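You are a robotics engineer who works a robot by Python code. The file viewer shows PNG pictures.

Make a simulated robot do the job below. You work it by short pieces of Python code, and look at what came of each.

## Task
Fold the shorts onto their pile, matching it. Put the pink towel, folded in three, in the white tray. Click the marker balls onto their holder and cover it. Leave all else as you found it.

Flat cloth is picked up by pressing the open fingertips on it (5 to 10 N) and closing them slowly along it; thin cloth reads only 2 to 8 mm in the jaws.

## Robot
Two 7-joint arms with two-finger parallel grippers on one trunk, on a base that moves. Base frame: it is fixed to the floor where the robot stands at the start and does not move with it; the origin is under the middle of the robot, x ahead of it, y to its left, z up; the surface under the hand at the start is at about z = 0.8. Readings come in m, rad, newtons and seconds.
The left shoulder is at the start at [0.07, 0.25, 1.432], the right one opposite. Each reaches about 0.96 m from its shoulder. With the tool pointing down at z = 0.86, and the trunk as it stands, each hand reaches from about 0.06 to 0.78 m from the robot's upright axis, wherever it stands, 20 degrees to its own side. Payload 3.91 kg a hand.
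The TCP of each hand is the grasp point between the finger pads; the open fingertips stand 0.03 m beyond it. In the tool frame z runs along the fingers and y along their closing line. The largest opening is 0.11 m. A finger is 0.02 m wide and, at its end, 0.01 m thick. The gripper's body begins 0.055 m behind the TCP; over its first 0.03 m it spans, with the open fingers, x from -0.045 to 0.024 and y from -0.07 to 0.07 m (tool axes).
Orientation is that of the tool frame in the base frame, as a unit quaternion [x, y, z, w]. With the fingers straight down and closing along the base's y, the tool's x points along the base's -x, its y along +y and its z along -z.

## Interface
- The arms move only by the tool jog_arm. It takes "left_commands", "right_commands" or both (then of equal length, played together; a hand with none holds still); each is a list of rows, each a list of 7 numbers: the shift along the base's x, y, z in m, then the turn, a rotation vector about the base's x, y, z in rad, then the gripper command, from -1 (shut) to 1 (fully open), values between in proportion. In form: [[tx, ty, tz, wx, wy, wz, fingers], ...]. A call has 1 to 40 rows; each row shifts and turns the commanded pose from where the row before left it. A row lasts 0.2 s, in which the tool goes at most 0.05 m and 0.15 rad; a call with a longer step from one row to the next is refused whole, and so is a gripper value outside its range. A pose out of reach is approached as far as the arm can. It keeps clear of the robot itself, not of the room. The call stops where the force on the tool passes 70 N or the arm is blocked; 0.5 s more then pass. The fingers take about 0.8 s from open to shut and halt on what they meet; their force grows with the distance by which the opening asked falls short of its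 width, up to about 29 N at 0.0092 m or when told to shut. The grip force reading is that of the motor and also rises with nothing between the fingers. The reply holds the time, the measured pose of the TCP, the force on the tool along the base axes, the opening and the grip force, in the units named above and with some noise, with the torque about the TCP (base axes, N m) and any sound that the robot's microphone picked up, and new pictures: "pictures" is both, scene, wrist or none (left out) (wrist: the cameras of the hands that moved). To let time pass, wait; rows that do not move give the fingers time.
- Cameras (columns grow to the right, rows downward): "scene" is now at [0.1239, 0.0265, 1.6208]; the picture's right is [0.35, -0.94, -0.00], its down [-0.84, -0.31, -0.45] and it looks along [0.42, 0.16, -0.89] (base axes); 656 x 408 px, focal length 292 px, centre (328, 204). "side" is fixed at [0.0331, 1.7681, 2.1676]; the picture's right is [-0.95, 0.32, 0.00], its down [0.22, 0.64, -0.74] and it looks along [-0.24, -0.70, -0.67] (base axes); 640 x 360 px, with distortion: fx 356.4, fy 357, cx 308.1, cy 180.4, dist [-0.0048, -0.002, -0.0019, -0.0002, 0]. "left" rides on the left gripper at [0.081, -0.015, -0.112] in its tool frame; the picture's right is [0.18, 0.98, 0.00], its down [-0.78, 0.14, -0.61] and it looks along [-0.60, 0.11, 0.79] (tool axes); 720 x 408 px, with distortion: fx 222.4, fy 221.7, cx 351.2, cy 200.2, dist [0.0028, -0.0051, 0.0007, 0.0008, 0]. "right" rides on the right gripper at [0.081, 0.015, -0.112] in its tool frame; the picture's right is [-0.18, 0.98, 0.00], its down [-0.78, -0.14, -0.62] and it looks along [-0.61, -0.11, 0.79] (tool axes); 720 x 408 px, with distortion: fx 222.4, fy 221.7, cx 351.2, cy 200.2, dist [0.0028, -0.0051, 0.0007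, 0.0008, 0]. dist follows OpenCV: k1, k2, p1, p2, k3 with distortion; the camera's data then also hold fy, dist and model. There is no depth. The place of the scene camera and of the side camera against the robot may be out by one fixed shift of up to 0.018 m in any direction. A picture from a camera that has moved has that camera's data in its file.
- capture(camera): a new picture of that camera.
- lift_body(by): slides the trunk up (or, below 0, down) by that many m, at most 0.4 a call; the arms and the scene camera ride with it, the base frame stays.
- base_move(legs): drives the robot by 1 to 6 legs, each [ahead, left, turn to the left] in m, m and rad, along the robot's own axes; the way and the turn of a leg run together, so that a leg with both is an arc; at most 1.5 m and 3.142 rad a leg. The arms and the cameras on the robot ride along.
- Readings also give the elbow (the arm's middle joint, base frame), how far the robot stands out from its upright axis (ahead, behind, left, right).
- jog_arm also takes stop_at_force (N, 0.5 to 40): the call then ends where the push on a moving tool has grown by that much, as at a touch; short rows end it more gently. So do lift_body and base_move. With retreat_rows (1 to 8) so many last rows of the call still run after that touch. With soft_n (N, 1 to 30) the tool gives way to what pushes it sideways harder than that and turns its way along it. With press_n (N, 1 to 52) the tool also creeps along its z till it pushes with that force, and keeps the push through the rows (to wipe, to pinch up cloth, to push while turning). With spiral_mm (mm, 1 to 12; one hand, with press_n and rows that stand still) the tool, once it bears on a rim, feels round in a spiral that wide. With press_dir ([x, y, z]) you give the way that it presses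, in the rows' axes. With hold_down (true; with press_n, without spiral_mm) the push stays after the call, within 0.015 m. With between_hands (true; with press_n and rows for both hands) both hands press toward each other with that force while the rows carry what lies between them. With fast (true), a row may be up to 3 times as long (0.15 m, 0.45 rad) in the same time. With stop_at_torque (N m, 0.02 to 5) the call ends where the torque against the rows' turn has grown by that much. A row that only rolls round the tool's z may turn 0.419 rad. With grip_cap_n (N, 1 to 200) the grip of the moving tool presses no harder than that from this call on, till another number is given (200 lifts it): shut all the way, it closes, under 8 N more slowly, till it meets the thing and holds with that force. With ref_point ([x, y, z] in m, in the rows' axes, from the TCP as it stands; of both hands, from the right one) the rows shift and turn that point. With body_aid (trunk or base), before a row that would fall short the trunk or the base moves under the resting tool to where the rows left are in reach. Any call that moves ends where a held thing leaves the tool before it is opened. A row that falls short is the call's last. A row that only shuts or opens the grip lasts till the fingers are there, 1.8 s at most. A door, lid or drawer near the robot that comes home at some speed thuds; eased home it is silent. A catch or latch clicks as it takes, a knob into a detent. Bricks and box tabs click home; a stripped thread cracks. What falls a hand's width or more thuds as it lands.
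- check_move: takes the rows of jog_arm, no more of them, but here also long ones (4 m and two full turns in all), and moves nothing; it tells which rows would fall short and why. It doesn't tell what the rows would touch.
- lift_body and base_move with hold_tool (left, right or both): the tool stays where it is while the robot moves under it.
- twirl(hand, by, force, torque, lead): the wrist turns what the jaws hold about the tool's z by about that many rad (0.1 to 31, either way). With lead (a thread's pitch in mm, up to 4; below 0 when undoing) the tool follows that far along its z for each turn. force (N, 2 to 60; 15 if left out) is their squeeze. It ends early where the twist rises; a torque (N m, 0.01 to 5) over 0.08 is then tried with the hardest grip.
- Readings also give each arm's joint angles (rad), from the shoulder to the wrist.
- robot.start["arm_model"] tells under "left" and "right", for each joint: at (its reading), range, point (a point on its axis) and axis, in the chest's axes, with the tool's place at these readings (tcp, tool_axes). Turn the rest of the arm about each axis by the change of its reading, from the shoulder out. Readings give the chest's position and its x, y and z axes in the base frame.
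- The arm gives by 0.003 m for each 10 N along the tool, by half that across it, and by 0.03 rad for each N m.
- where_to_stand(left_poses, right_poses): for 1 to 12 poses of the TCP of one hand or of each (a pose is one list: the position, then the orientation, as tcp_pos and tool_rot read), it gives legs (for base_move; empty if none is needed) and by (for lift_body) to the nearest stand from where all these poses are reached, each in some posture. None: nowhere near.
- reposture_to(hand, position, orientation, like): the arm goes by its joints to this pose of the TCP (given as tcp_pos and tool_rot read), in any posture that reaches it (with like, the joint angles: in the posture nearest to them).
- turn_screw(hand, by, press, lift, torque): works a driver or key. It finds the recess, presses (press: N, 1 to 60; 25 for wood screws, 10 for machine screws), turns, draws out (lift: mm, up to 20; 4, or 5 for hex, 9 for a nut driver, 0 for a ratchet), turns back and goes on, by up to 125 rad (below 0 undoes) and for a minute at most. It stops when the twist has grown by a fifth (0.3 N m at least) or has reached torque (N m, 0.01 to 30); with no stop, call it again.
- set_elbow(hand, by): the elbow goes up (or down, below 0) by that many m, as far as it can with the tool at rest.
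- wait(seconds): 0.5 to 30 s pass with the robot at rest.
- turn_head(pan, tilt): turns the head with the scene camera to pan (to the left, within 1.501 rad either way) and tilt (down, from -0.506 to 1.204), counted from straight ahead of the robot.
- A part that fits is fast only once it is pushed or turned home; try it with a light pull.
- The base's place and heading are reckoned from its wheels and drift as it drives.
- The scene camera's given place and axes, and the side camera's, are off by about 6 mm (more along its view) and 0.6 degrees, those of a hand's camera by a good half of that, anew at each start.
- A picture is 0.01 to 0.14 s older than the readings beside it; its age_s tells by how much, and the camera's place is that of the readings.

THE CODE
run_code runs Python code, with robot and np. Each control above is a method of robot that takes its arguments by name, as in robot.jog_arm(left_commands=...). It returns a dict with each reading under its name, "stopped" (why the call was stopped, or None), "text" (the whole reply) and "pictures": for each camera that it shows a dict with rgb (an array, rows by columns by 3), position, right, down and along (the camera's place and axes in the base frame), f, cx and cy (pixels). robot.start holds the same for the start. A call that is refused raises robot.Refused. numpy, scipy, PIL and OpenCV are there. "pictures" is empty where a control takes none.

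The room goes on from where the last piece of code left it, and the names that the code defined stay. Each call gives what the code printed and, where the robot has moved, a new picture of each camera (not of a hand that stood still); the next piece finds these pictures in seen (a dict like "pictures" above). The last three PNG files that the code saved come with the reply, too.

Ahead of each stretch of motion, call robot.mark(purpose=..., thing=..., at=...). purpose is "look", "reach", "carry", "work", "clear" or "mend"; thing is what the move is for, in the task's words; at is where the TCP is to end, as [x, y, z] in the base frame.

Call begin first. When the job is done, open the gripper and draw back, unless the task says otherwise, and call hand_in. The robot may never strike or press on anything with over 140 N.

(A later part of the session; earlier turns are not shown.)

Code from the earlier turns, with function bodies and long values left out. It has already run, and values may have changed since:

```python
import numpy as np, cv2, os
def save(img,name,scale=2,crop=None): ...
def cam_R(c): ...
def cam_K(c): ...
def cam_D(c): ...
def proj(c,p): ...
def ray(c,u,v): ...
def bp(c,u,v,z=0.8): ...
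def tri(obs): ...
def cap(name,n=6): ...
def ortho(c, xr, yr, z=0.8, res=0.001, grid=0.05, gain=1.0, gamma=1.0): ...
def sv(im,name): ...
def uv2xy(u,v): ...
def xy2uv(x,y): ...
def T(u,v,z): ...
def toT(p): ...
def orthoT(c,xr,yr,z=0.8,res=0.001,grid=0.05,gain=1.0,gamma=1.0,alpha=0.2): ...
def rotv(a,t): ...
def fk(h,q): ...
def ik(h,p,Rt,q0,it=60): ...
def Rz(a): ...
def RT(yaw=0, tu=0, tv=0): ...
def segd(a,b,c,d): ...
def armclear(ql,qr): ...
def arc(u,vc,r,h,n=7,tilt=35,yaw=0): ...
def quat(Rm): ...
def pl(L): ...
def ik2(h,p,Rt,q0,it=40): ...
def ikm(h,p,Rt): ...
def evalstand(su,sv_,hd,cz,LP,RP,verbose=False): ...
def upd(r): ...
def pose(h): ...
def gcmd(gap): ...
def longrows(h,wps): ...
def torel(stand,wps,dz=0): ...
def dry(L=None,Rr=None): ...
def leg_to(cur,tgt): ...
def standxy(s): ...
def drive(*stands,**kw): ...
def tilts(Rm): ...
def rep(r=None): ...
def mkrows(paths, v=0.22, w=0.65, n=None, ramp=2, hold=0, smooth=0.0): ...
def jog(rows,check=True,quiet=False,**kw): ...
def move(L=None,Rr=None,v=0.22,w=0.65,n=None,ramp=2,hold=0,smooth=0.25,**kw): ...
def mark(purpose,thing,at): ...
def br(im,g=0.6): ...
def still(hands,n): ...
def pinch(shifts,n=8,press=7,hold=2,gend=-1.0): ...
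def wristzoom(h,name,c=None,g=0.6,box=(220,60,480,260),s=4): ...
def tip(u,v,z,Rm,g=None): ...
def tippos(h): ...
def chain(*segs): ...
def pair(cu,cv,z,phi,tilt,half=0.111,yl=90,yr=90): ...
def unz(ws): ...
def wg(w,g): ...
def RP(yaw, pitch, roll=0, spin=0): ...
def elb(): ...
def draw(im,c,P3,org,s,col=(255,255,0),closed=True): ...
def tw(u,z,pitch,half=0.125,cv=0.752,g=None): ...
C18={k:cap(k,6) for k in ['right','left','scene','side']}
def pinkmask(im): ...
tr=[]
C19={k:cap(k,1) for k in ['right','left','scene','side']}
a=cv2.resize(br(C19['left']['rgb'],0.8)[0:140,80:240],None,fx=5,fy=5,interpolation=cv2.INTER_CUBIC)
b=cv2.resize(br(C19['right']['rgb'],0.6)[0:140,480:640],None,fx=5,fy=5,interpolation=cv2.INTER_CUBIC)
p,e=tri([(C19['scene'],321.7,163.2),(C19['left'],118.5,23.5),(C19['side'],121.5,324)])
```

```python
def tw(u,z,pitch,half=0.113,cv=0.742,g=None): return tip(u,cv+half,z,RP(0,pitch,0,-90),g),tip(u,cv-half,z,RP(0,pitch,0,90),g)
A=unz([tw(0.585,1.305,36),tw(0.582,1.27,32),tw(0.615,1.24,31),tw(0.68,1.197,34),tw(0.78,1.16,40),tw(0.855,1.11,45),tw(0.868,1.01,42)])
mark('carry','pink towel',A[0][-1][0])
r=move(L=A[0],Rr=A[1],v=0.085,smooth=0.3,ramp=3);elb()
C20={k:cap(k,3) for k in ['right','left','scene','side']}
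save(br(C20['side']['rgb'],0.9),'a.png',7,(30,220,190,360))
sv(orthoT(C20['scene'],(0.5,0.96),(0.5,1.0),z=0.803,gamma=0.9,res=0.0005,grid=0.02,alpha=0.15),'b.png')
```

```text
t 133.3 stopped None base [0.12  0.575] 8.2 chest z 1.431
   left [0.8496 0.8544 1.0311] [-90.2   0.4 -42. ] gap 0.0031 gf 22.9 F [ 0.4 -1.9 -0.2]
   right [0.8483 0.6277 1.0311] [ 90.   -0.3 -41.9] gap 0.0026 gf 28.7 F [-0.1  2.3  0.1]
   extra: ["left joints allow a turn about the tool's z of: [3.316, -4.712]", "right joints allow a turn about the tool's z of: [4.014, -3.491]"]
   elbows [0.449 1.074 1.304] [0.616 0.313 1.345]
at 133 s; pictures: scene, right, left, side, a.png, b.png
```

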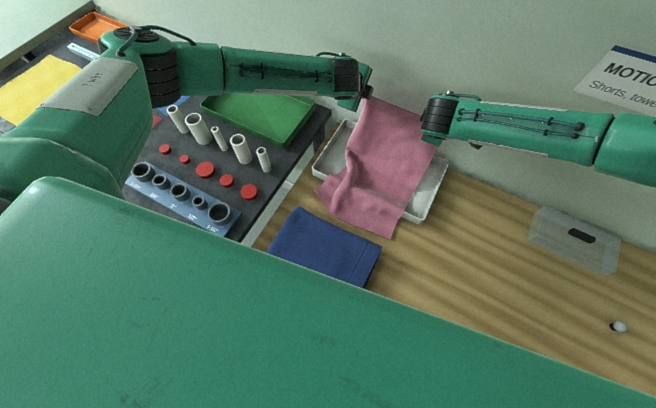

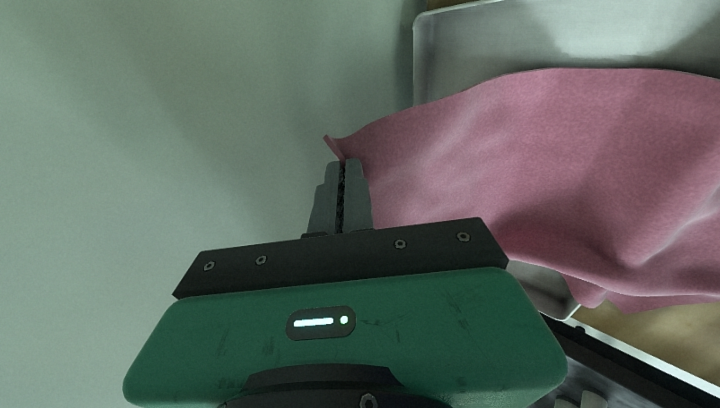

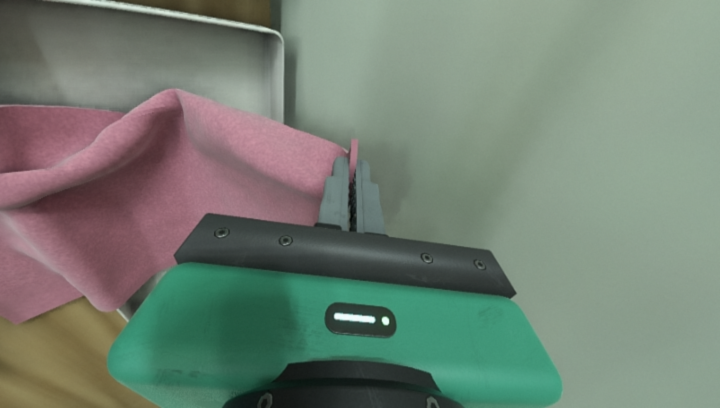

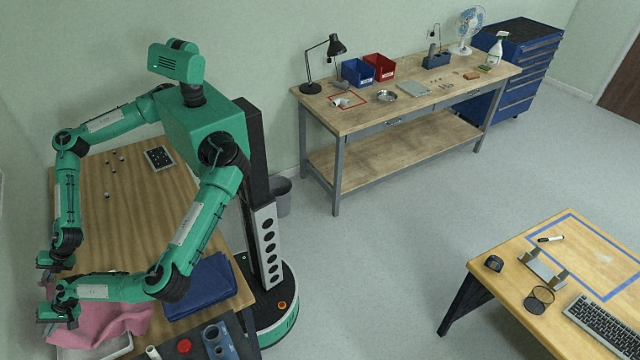

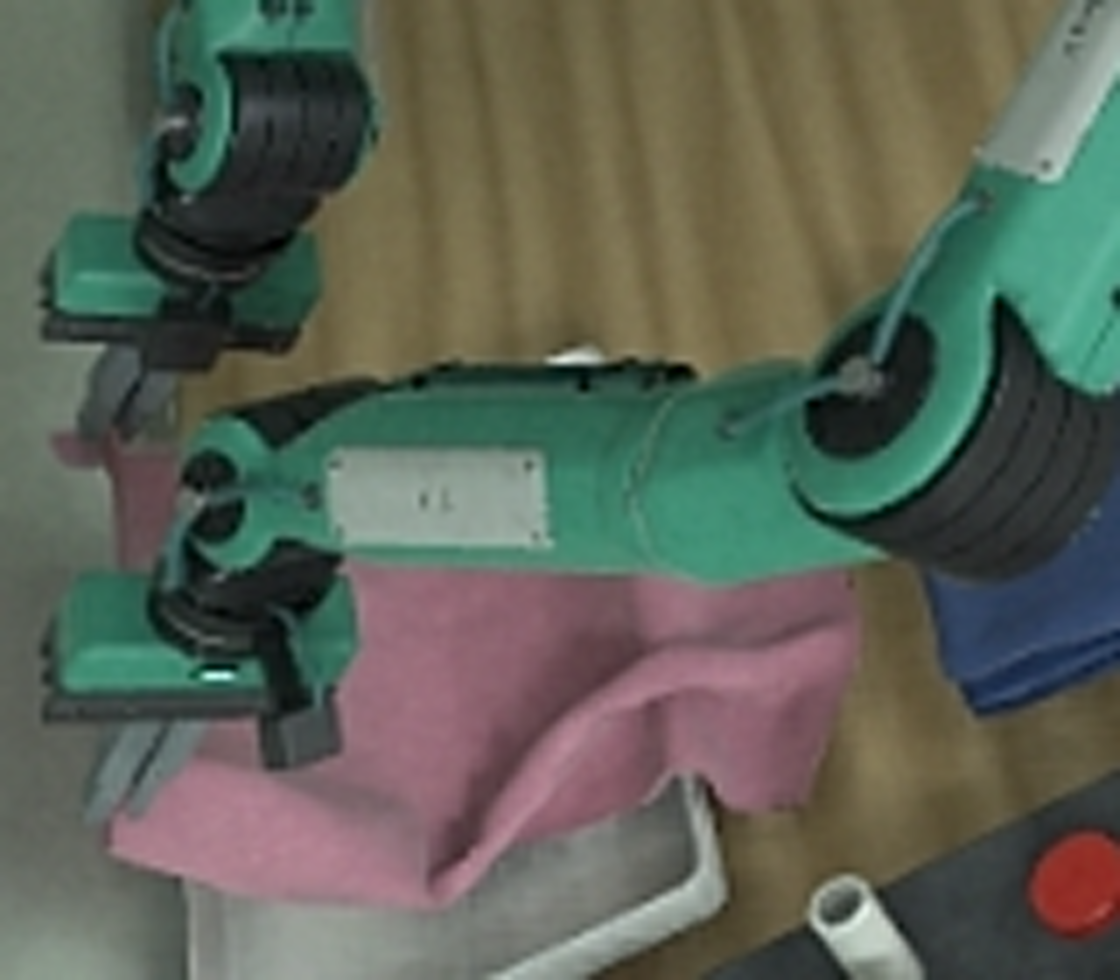

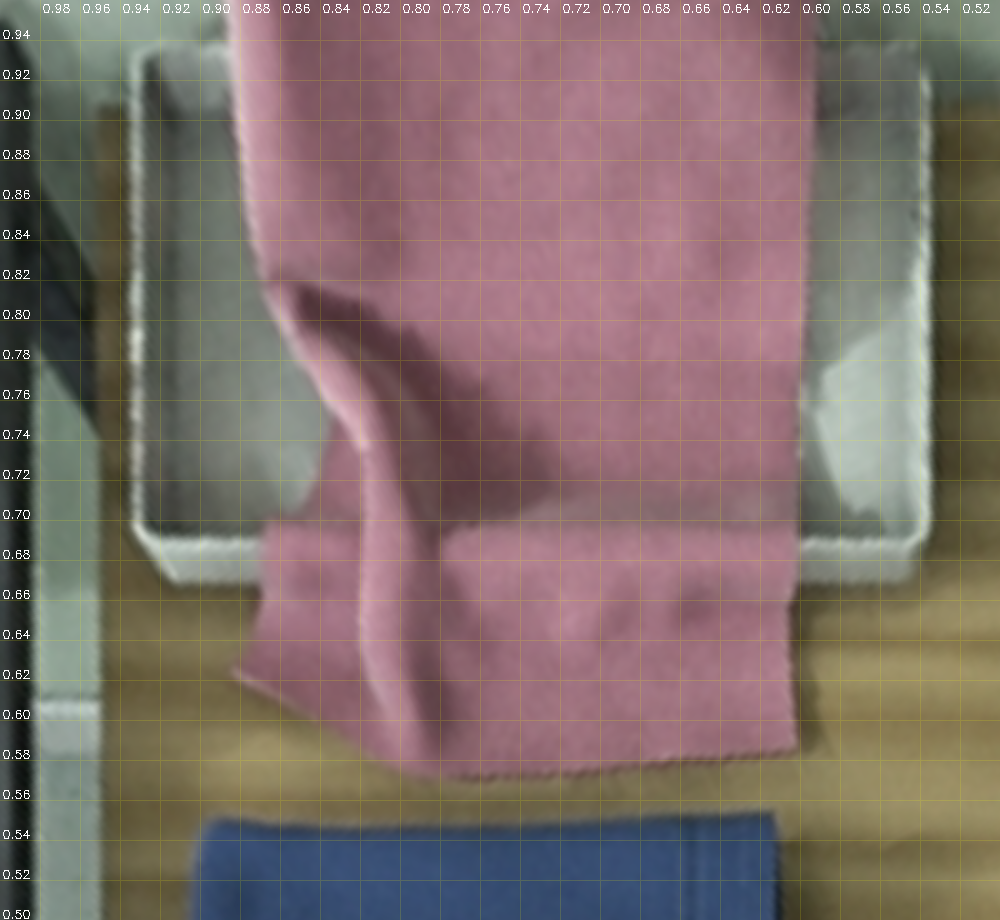

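```python
A=unz([tw(0.868,1.175,44)])
mark('mend','pink towel',A[0][-1][0])
r=move(L=A[0],Rr=A[1],v=0.09,ramp=3)
C21={k:cap(k,3) for k in ['right','left','scene','side']}
save(br(C21['side']['rgb'],0.9),'a.png',7,(10,200,190,360))
sv(orthoT(C21['scene'],(0.5,0.96),(0.5,1.0),z=0.803,gamma=0.9,res=0.0005,grid=0.02,alpha=0.15),'b.png')
```

```text
t 136.5 stopped None base [0.12  0.575] 8.2 chest z 1.4282
   left [0.8462 0.8556 1.1972] [-89.6   0.  -43.9] gap 0.0031 gf 22.3 F [ 0.2 -1.6 -0.4]
   right [0.8474 0.6292 1.1973] [ 90.    0.3 -43.8] gap 0.0026 gf 29.3 F [-0.3  1.9 -0.1]
   extra: ["left joints allow a turn about the tool's z of: [3.142, -4.712]", "right joints allow a turn about the tool's z of: [4.014, -3.491]"]
at 137 s; pictures: scene, right, left, side, a.png, b.png
```

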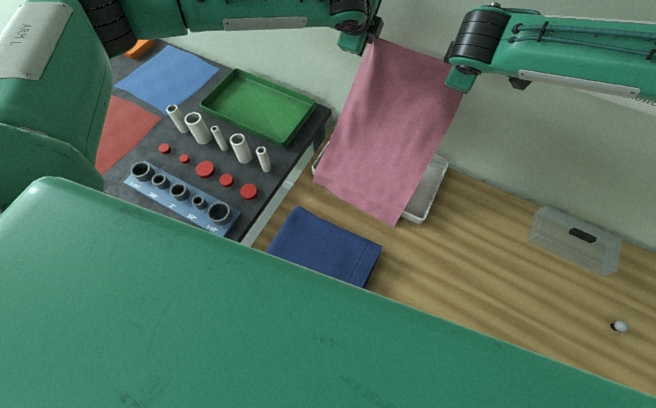

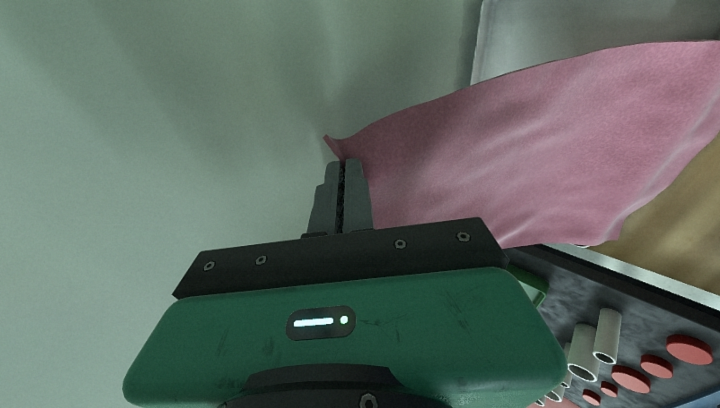

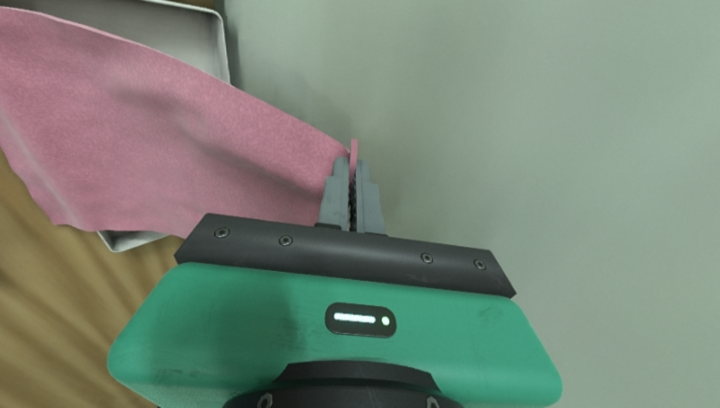

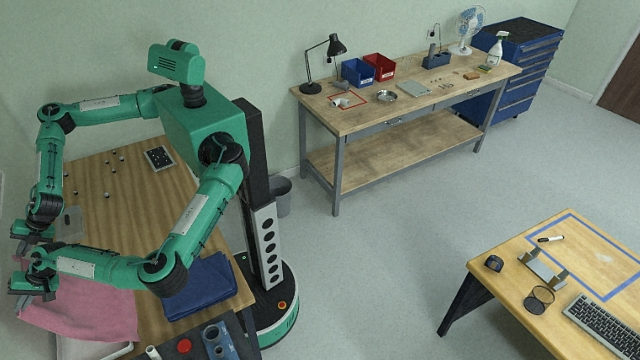

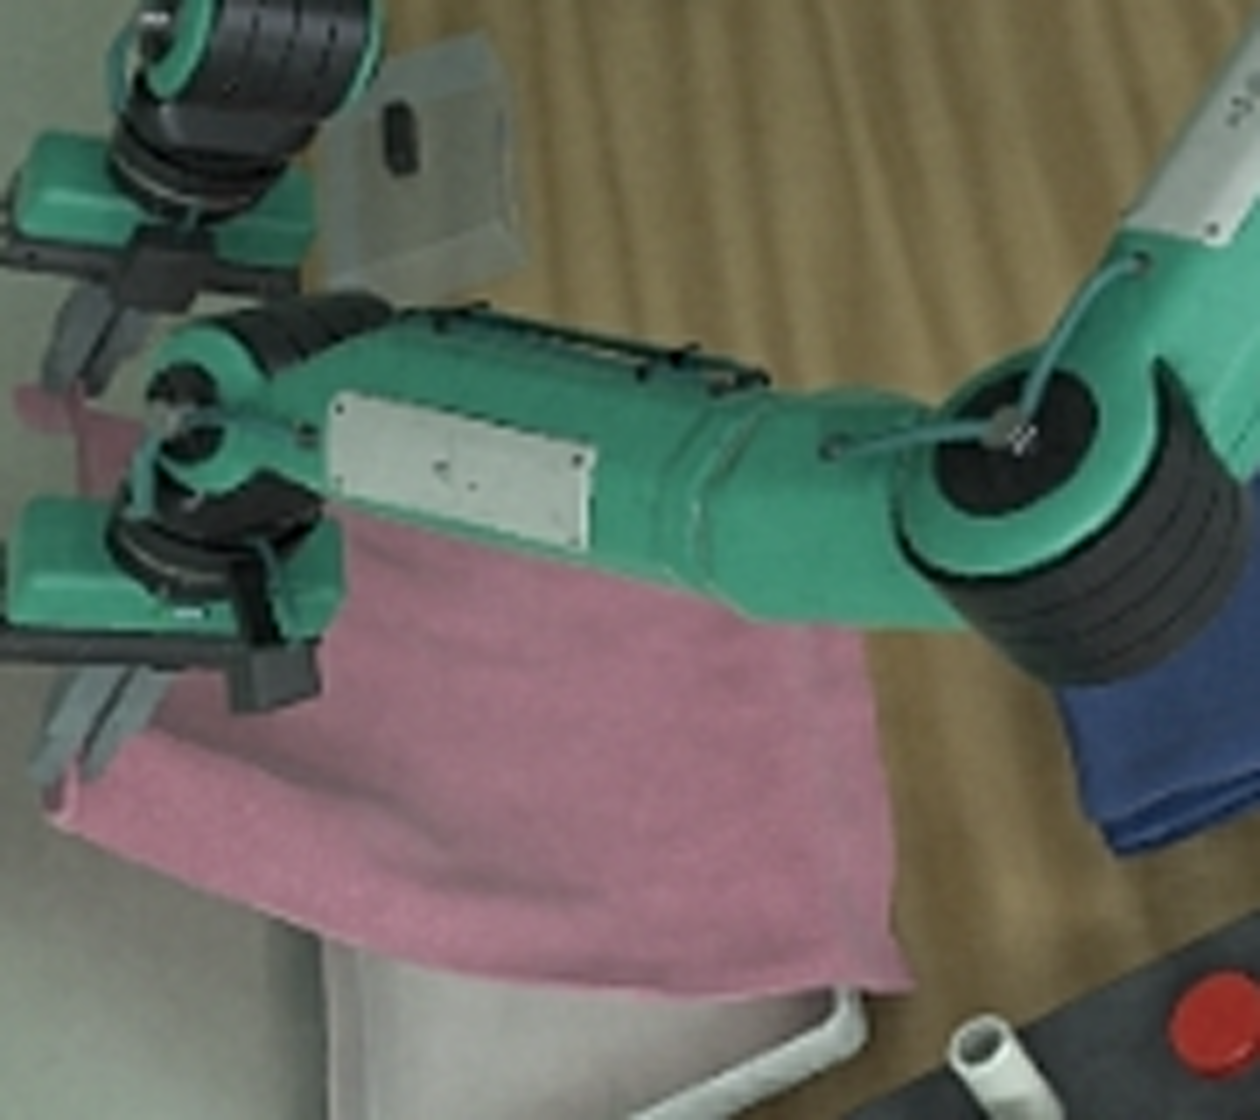

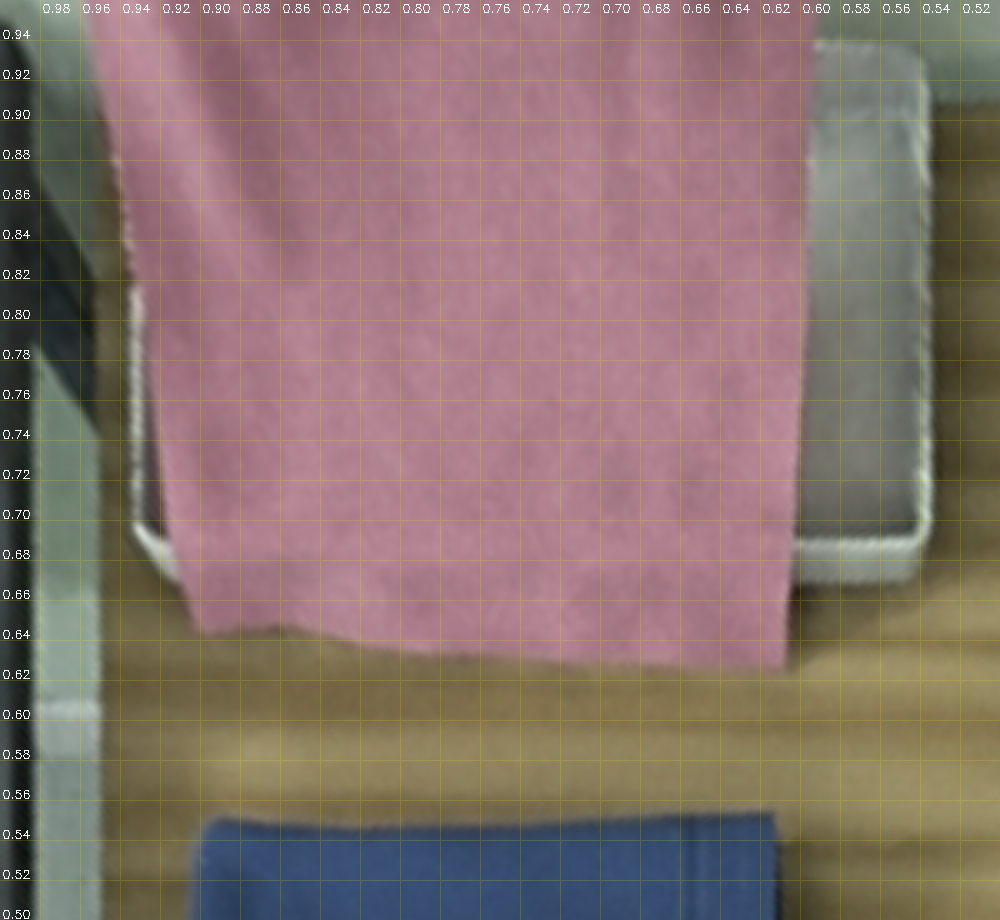

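```python
A=unz([tw(0.76,1.218,38),tw(0.712,1.215,35),tw(0.70,1.188,35)])
mark('mend','pink towel',A[0][-1][0])
r=move(L=A[0],Rr=A[1],v=0.08,ramp=3,smooth=0.25)
C22={k:cap(k,3) for k in ['right','left','scene','side']}
save(br(C22['side']['rgb'],0.9),'a.png',7,(10,200,190,360))
sv(orthoT(C22['scene'],(0.5,0.96),(0.5,1.0),z=0.803,gamma=0.9,res=0.0005,grid=0.02,alpha=0.15),'b.png')
```

```text
t 140.7 stopped None base [0.12  0.575] 8.2 chest z 1.4317
   left [0.6823 0.8551 1.2128] [-89.9  -0.1 -35.4] gap 0.0031 gf 22.1 F [ 0.2 -1.5 -0.1]
   right [0.6833 0.6292 1.2122] [ 90.    0.1 -35.2] gap 0.0026 gf 28.8 F [-0.   1.4 -0.2]
   extra: ["left joints allow a turn about the tool's z of: [3.142, -4.712]", "right joints allow a turn about the tool's z of: [3.491, -3.665]"]
at 142 s; pictures: scene, right, left, side, a.png, b.png
```

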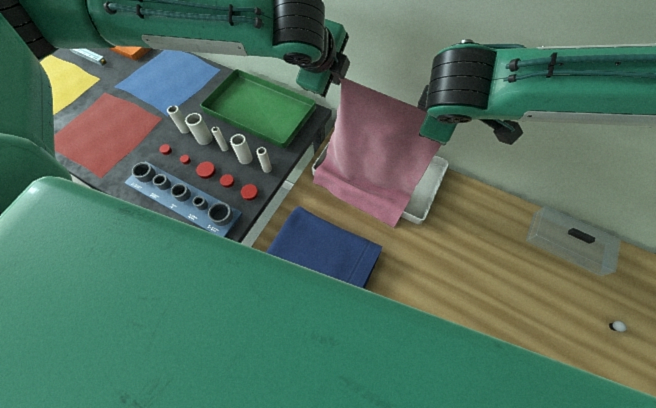

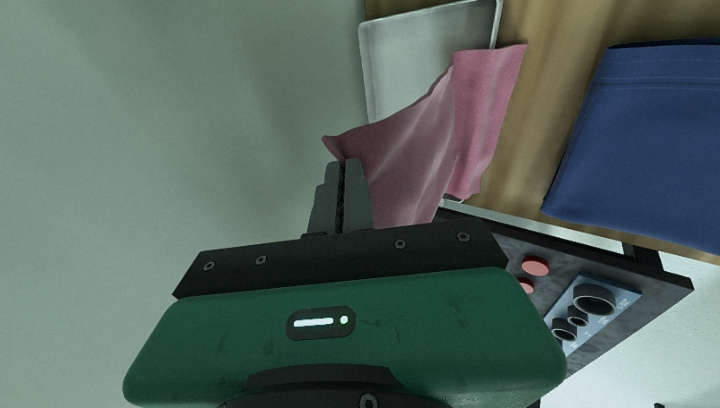

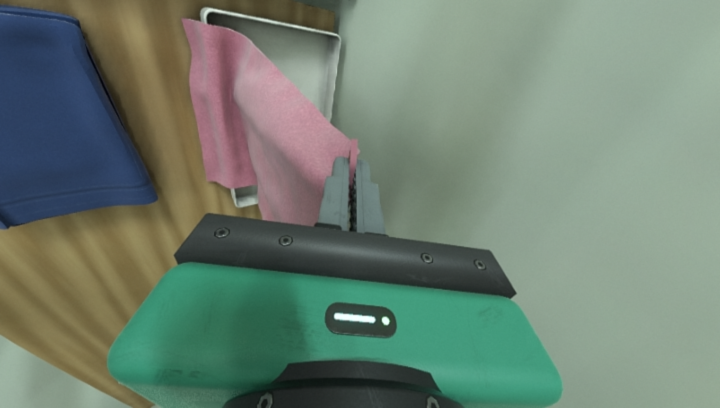

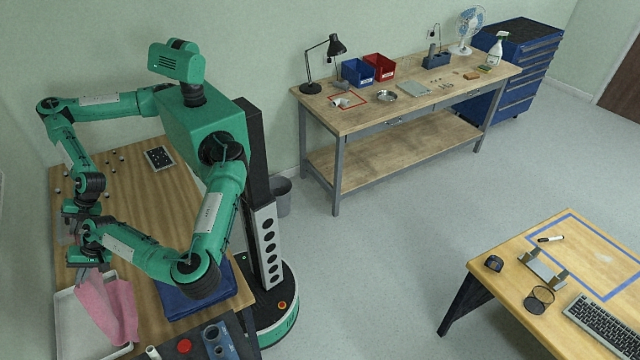

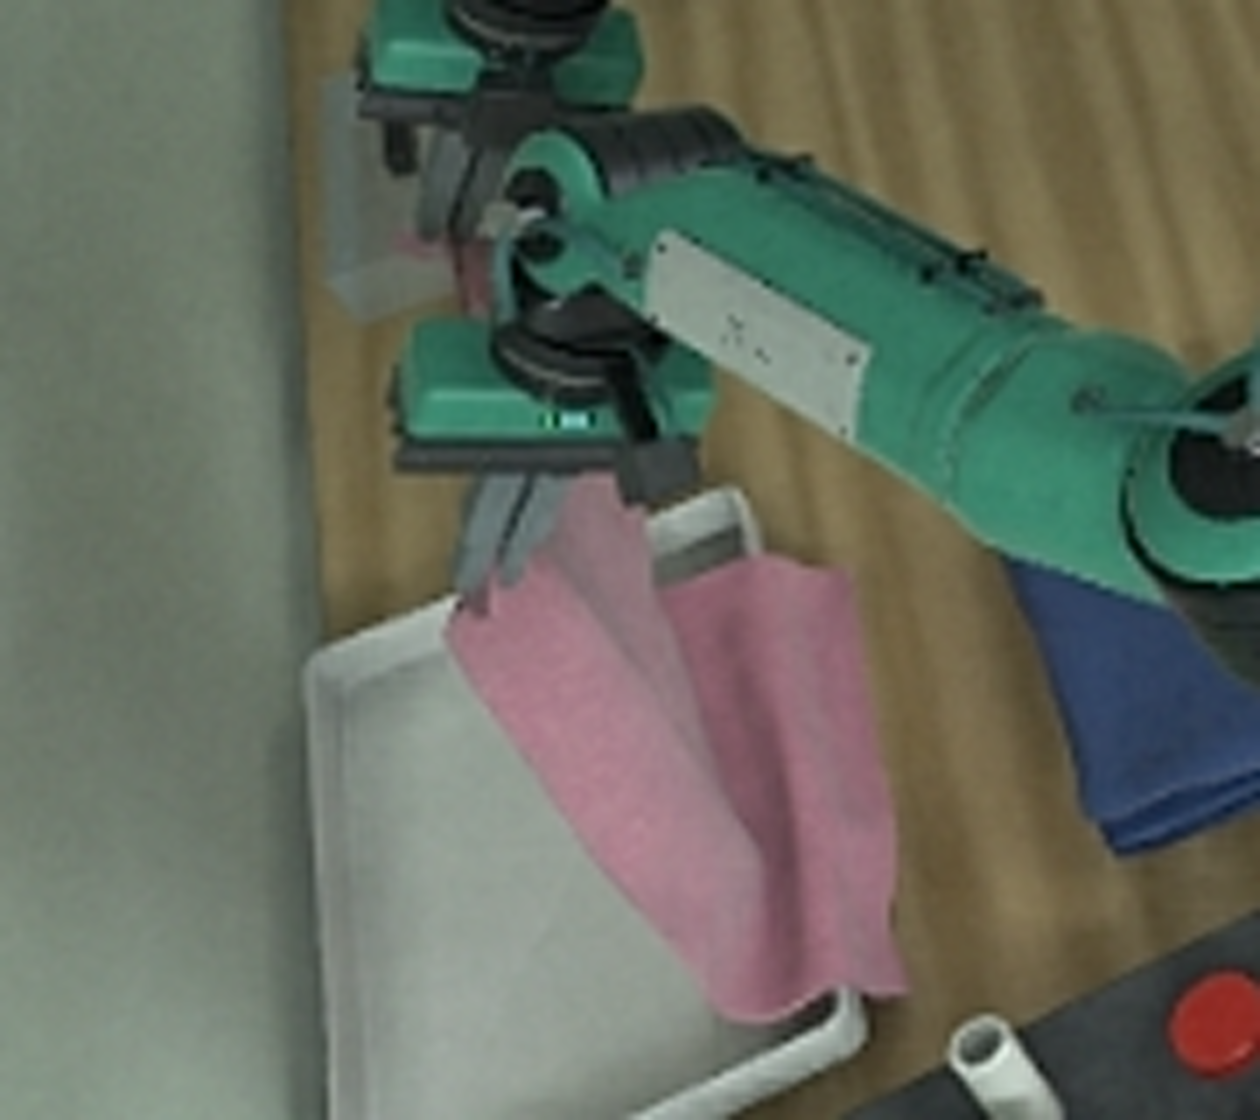

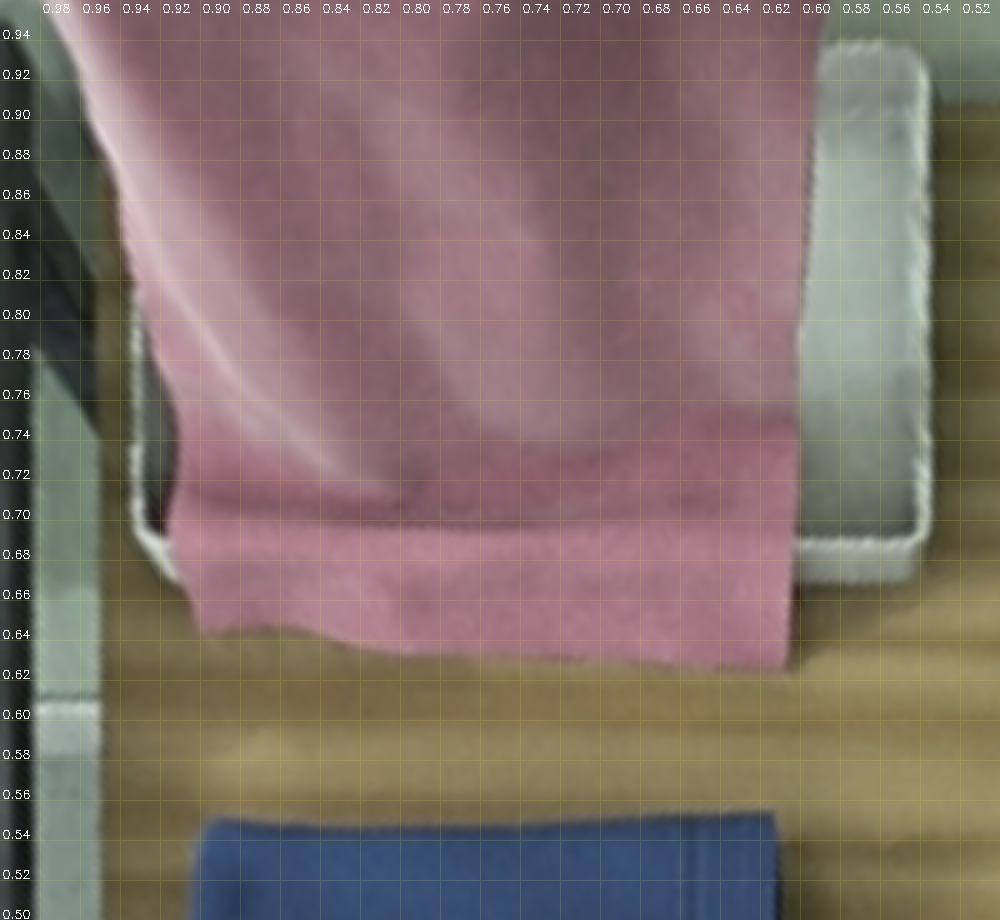

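```python
for nm,obs in [('LB',[(C22['scene'],312.5,181.5),(C22['left'],182,18),(C22['right'],480,193)]),('RB',[(C22['scene'],394,228),(C22['right'],527,44.5),(C22['left'],208,180)])]:
    p,e=tri(obs);print(nm,toT(p).round(3),e)
A=unz([tw(0.865,1.045,42,cv=0.738),tw(0.872,0.975,38,cv=0.737),tw(0.845,0.915,36,cv=0.736)])
mark('work','pink towel',A[0][-1][0])
r=move(L=A[0],Rr=A[1],v=0.09,ramp=3,smooth=0.25)
C23={k:cap(k,3) for k in ['right','left','scene','side']}
save(br(C23['side']['rgb'],0.9),'a.png',7,(10,200,190,360))
sv(orthoT(C23['scene'],(0.5,0.96),(0.5,1.0),z=0.803,gamma=0.9,res=0.0005,grid=0.02,alpha=0.15),'b.png')
```

```text
LB [0.649 0.903 0.809] [[-0.4, -1.8], [-0.1, -0.1], [2.2, -1.6]]
RB [0.631 0.611 0.796] [[-1.5, -2.2], [3.4, -6.1], [-0.6, -0.2]]
t 146.7 stopped None base [0.12  0.575] 8.2 chest z 1.4317
   left [0.8274 0.8486 0.9395] [-90.2  -0.1 -36.1] gap 0.0031 gf 22.8 F [ 0.5 -1.5  0. ]
   right [0.8267 0.6225 0.9391] [ 90.1   0.  -36.3] gap 0.0026 gf 29.5 F [-0.1  2.1 -0.2]
   extra: ["left joints allow a turn about the tool's z of: [3.316, -4.712]", "right joints allow a turn about the tool's z of: [3.84, -3.491]"]
at 147 s; pictures: scene, right, left, side, a.png, b.png
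```

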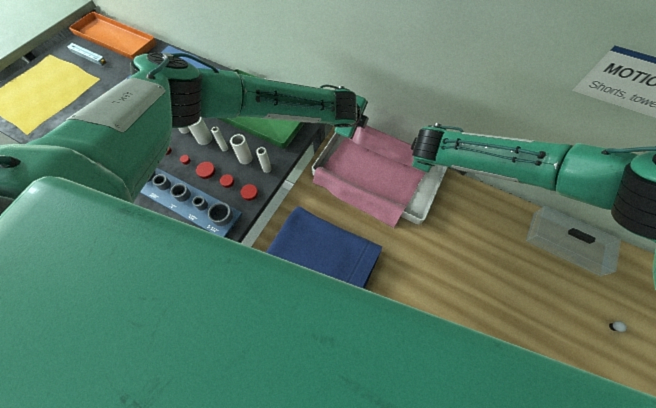

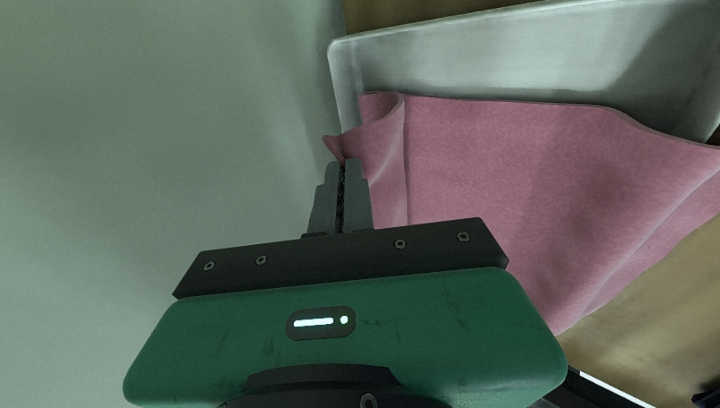

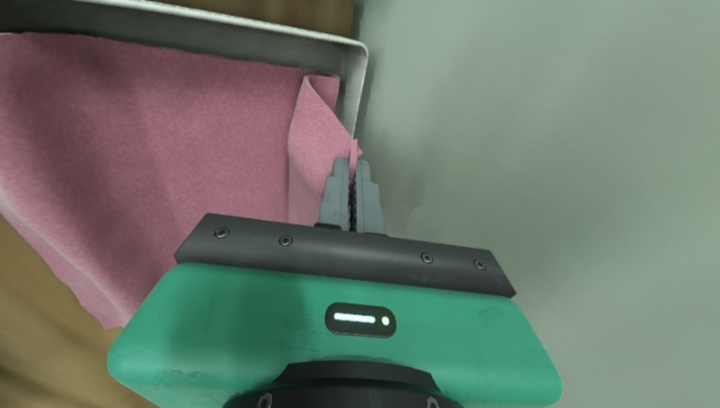

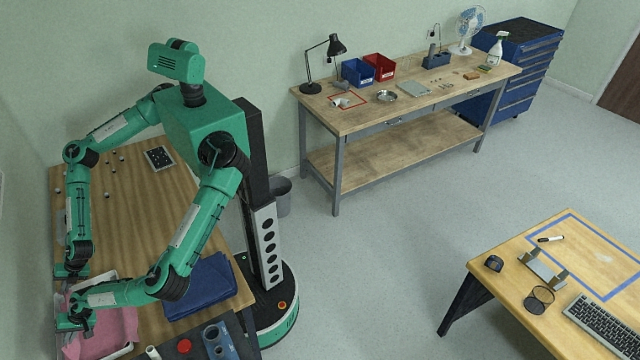

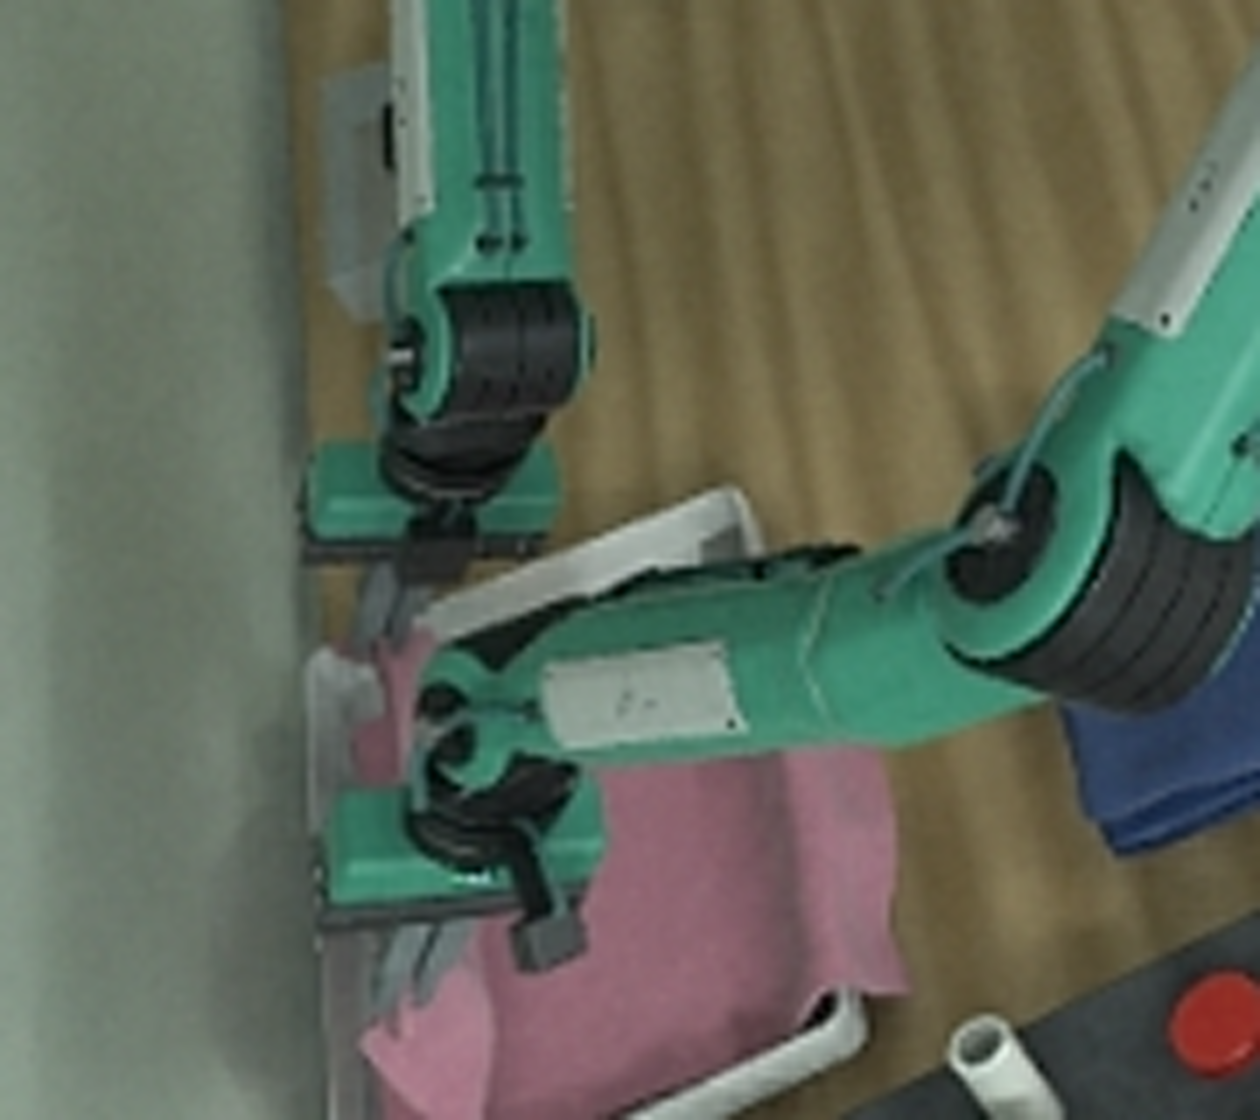

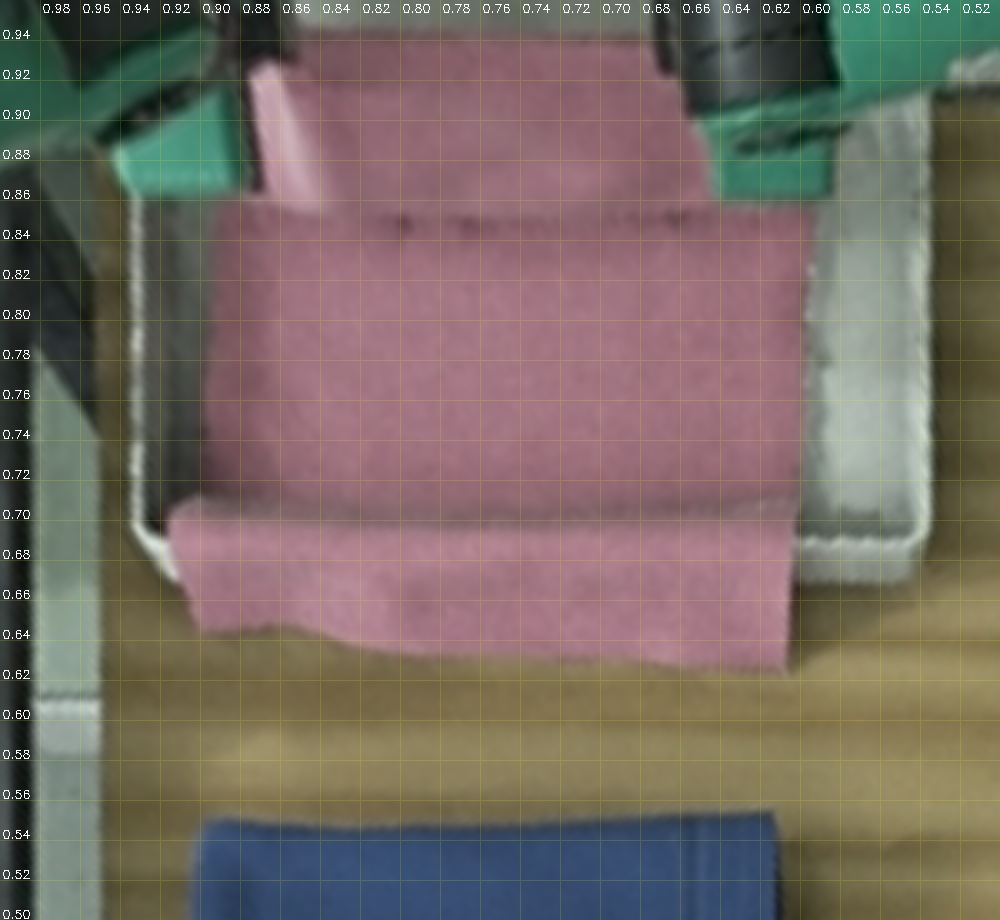

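```python
def tw2(u,z,pitch,du=0,dz=0,half=0.113,cv=0.727,g=None):
    # du, dz: offsets of the left hand
    h=np.sqrt(max(half**2-(du**2+dz**2)/4,0.01))
    return tip(u+du,cv+h,z+dz,RP(0,pitch,0,-90),g),tip(u,cv-h,z,RP(0,pitch,0,90),g)
A=unz([tw2(0.83,1.05,40,cv=0.736),tw2(0.715,1.22,33,cv=0.734),tw2(0.63,1.275,27,dz=-0.008,cv=0.73),tw2(0.572,1.285,23,du=-0.012,dz=-0.012)])
mark('mend','pink towel',A[0][-1][0])
r=move(L=A[0],Rr=A[1],v=0.11,ramp=4,smooth=0.35)
r=upd(robot.wait(seconds=1.5))
C24={k:cap(k,1) for k in ['right','left','scene','side']}
save(br(C24['side']['rgb'],0.9),'a.png',6,(10,170,210,360))
a=orthoT(C24['left'],(0.46,0.76),(0.5,1.0),z=0.822,gamma=0.9,res=0.0007,grid=0.02,alpha=0.15)
b=orthoT(C24['right'],(0.46,0.76),(0.5,1.0),z=0.822,gamma=0.9,res=0.0007,grid=0.02,alpha=0.15)
c=orthoT(C24['scene'],(0.46,0.76),(0.5,1.0),z=0.822,gamma=0.9,res=0.0007,grid=0.02,alpha=0.15)
sv(np.vstack([a,b,c]),'b.png')
```

```text
t 153.6 stopped None base [0.12  0.575] 8.2 chest z 1.4319
   left [0.5483 0.8391 1.3015] [-90.    0.4 -23.1] gap 0.0031 gf 22.2 F [ 0.4 -1.3 -0.3]
   right [0.5608 0.6136 1.3132] [ 90.1  -0.1 -22.7] gap 0.0026 gf 29.3 F [-0.3  1.1  0. ]
   extra: ["left joints allow a turn about the tool's z of: [2.618, -3.316]", "right joints allow a turn about the tool's z of: [2.618, -3.316]"]
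at 156 s; pictures: scene, right, left, side, a.png, b.png
```

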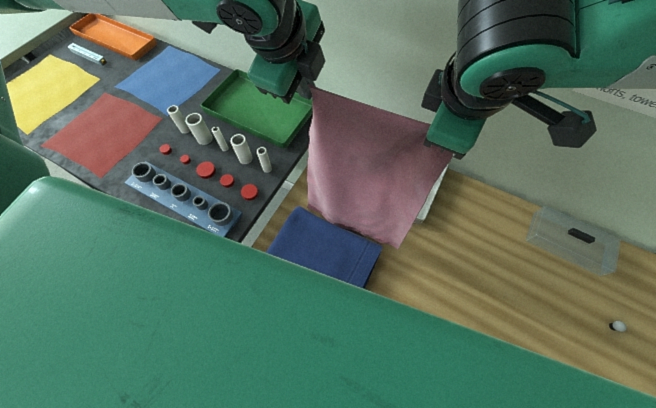

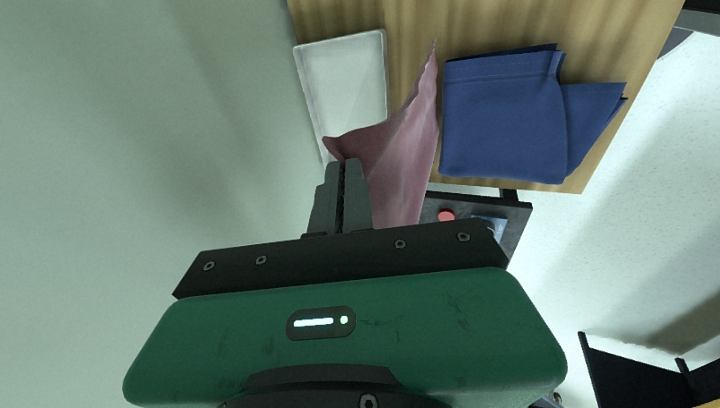

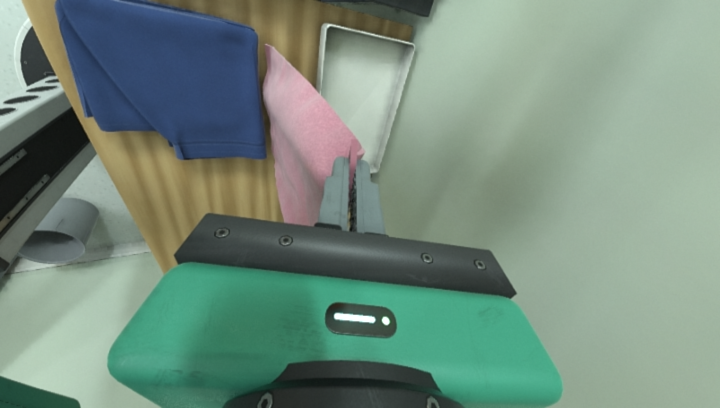

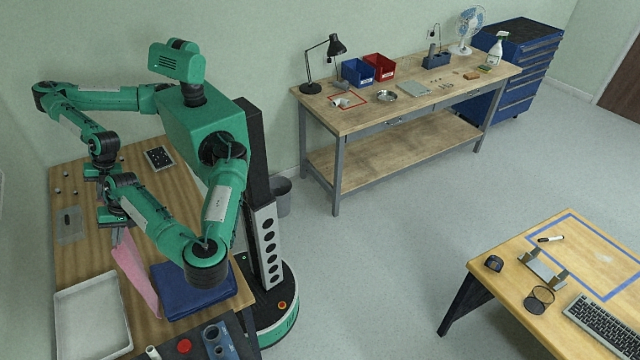

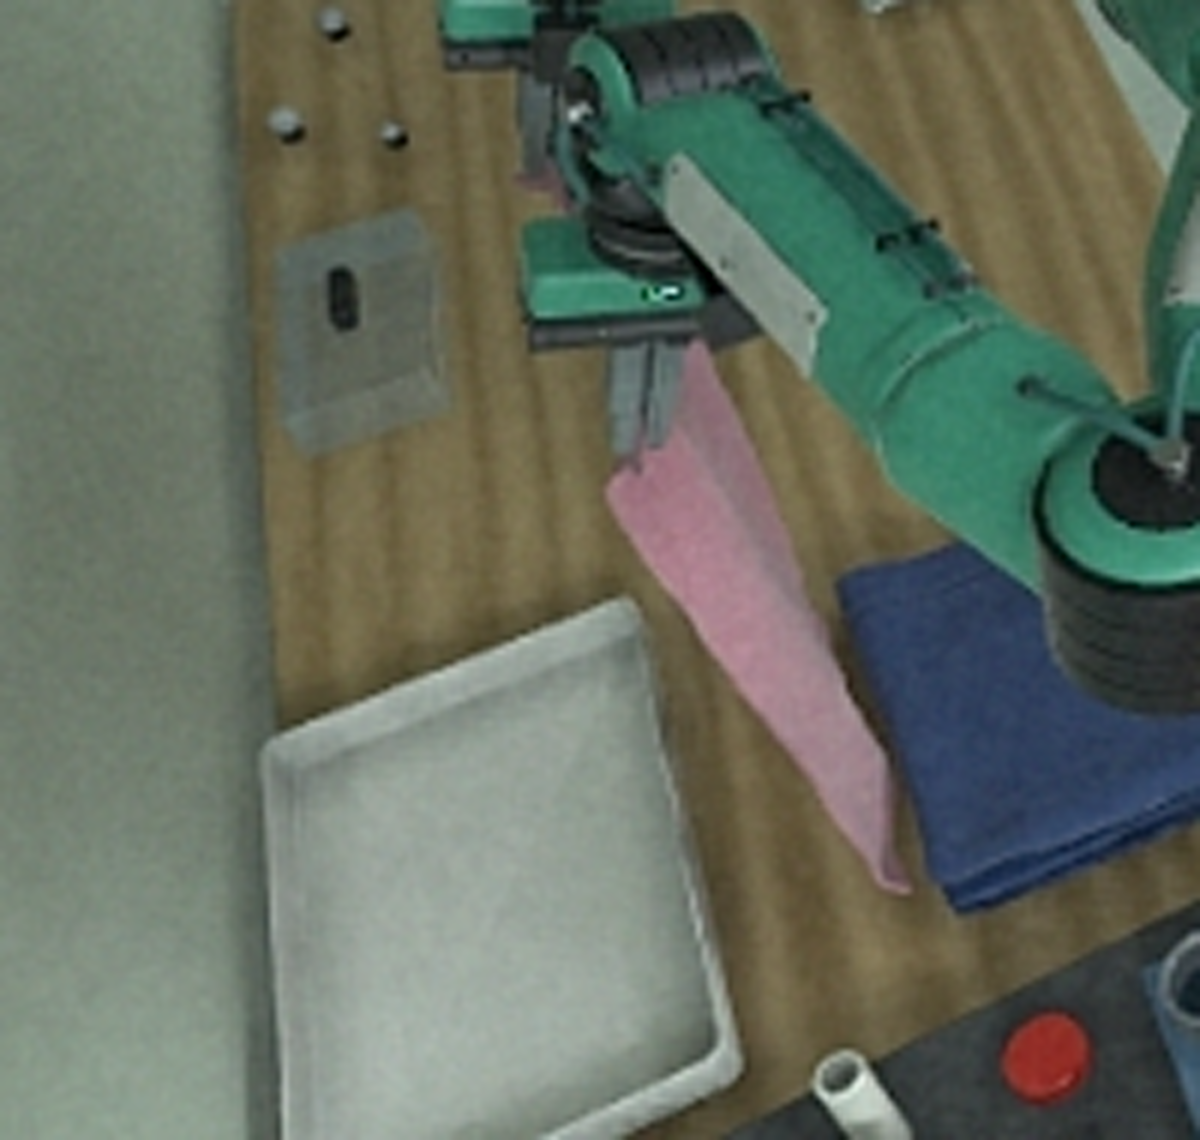

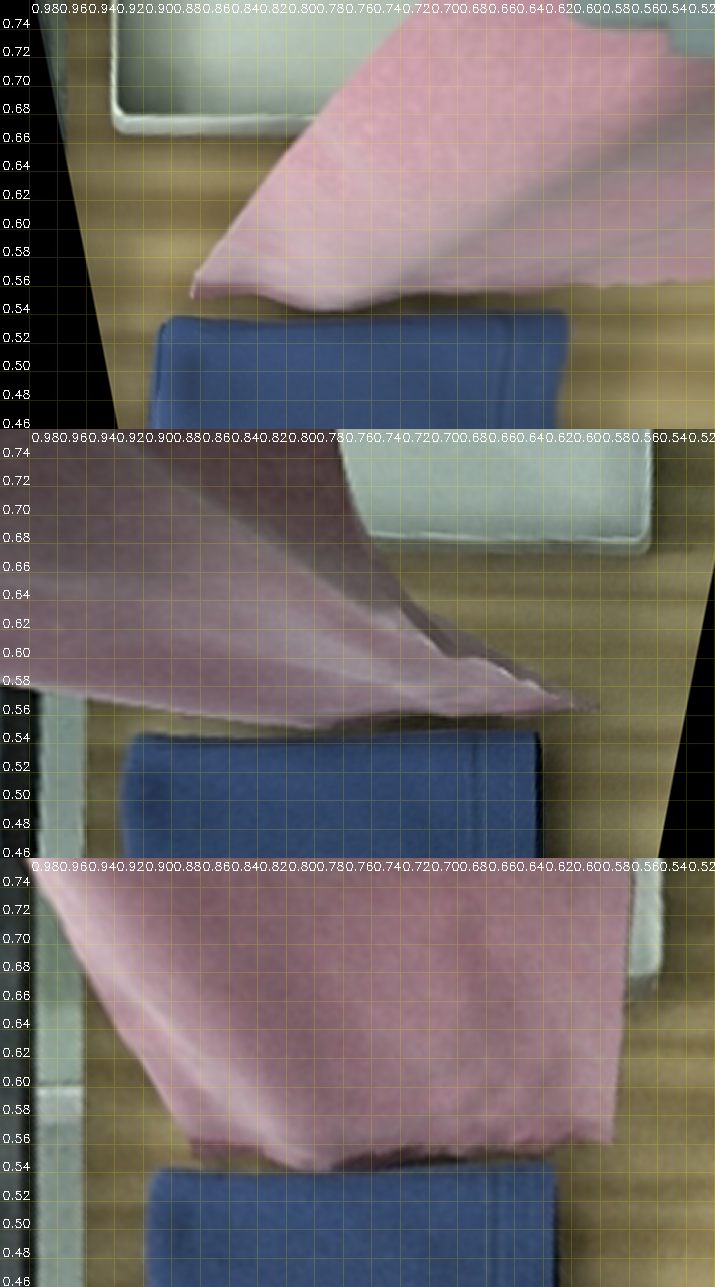

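```python
A=unz([tw2(0.585,1.256,24,du=-0.012,dz=-0.012,cv=0.731),tw2(0.625,1.226,27,du=-0.010,dz=-0.012,cv=0.734),tw2(0.685,1.19,32,du=-0.005,dz=-0.012,cv=0.736),tw2(0.78,1.152,38,dz=-0.012,cv=0.737),tw2(0.85,1.09,42,dz=-0.012,cv=0.737),tw2(0.862,0.985,38,dz=-0.012,cv=0.737)])
mark('carry','pink towel',A[0][-1][0])
r=move(L=A[0],Rr=A[1],v=0.085,ramp=3,smooth=0.25)
C25={k:cap(k,2) for k in ['right','left','scene','side']}
save(br(C25['side']['rgb'],0.9),'a.png',7,(10,200,190,360))
sv(orthoT(C25['scene'],(0.5,0.96),(0.5,1.0),z=0.803,gamma=0.9,res=0.0005,grid=0.02,alpha=0.15),'b.png')
```

```text
t 163.1 stopped None base [0.12  0.575] 8.2 chest z 1.432
   left [0.8432 0.8493 0.9964] [-90.2  -0.1 -37.8] gap 0.0031 gf 22.7 F [ 0.2 -1.1  0.2]
   right [0.8426 0.6239 1.0084] [ 90.    0.1 -38.1] gap 0.0026 gf 29.1 F [-0.3  1.5 -0.3]
   extra: ["left joints allow a turn about the tool's z of: [3.142, -4.712]", "right joints allow a turn about the tool's z of: [4.014, -3.491]"]
at 163 s; pictures: scene, right, left, side, a.png, b.png
```

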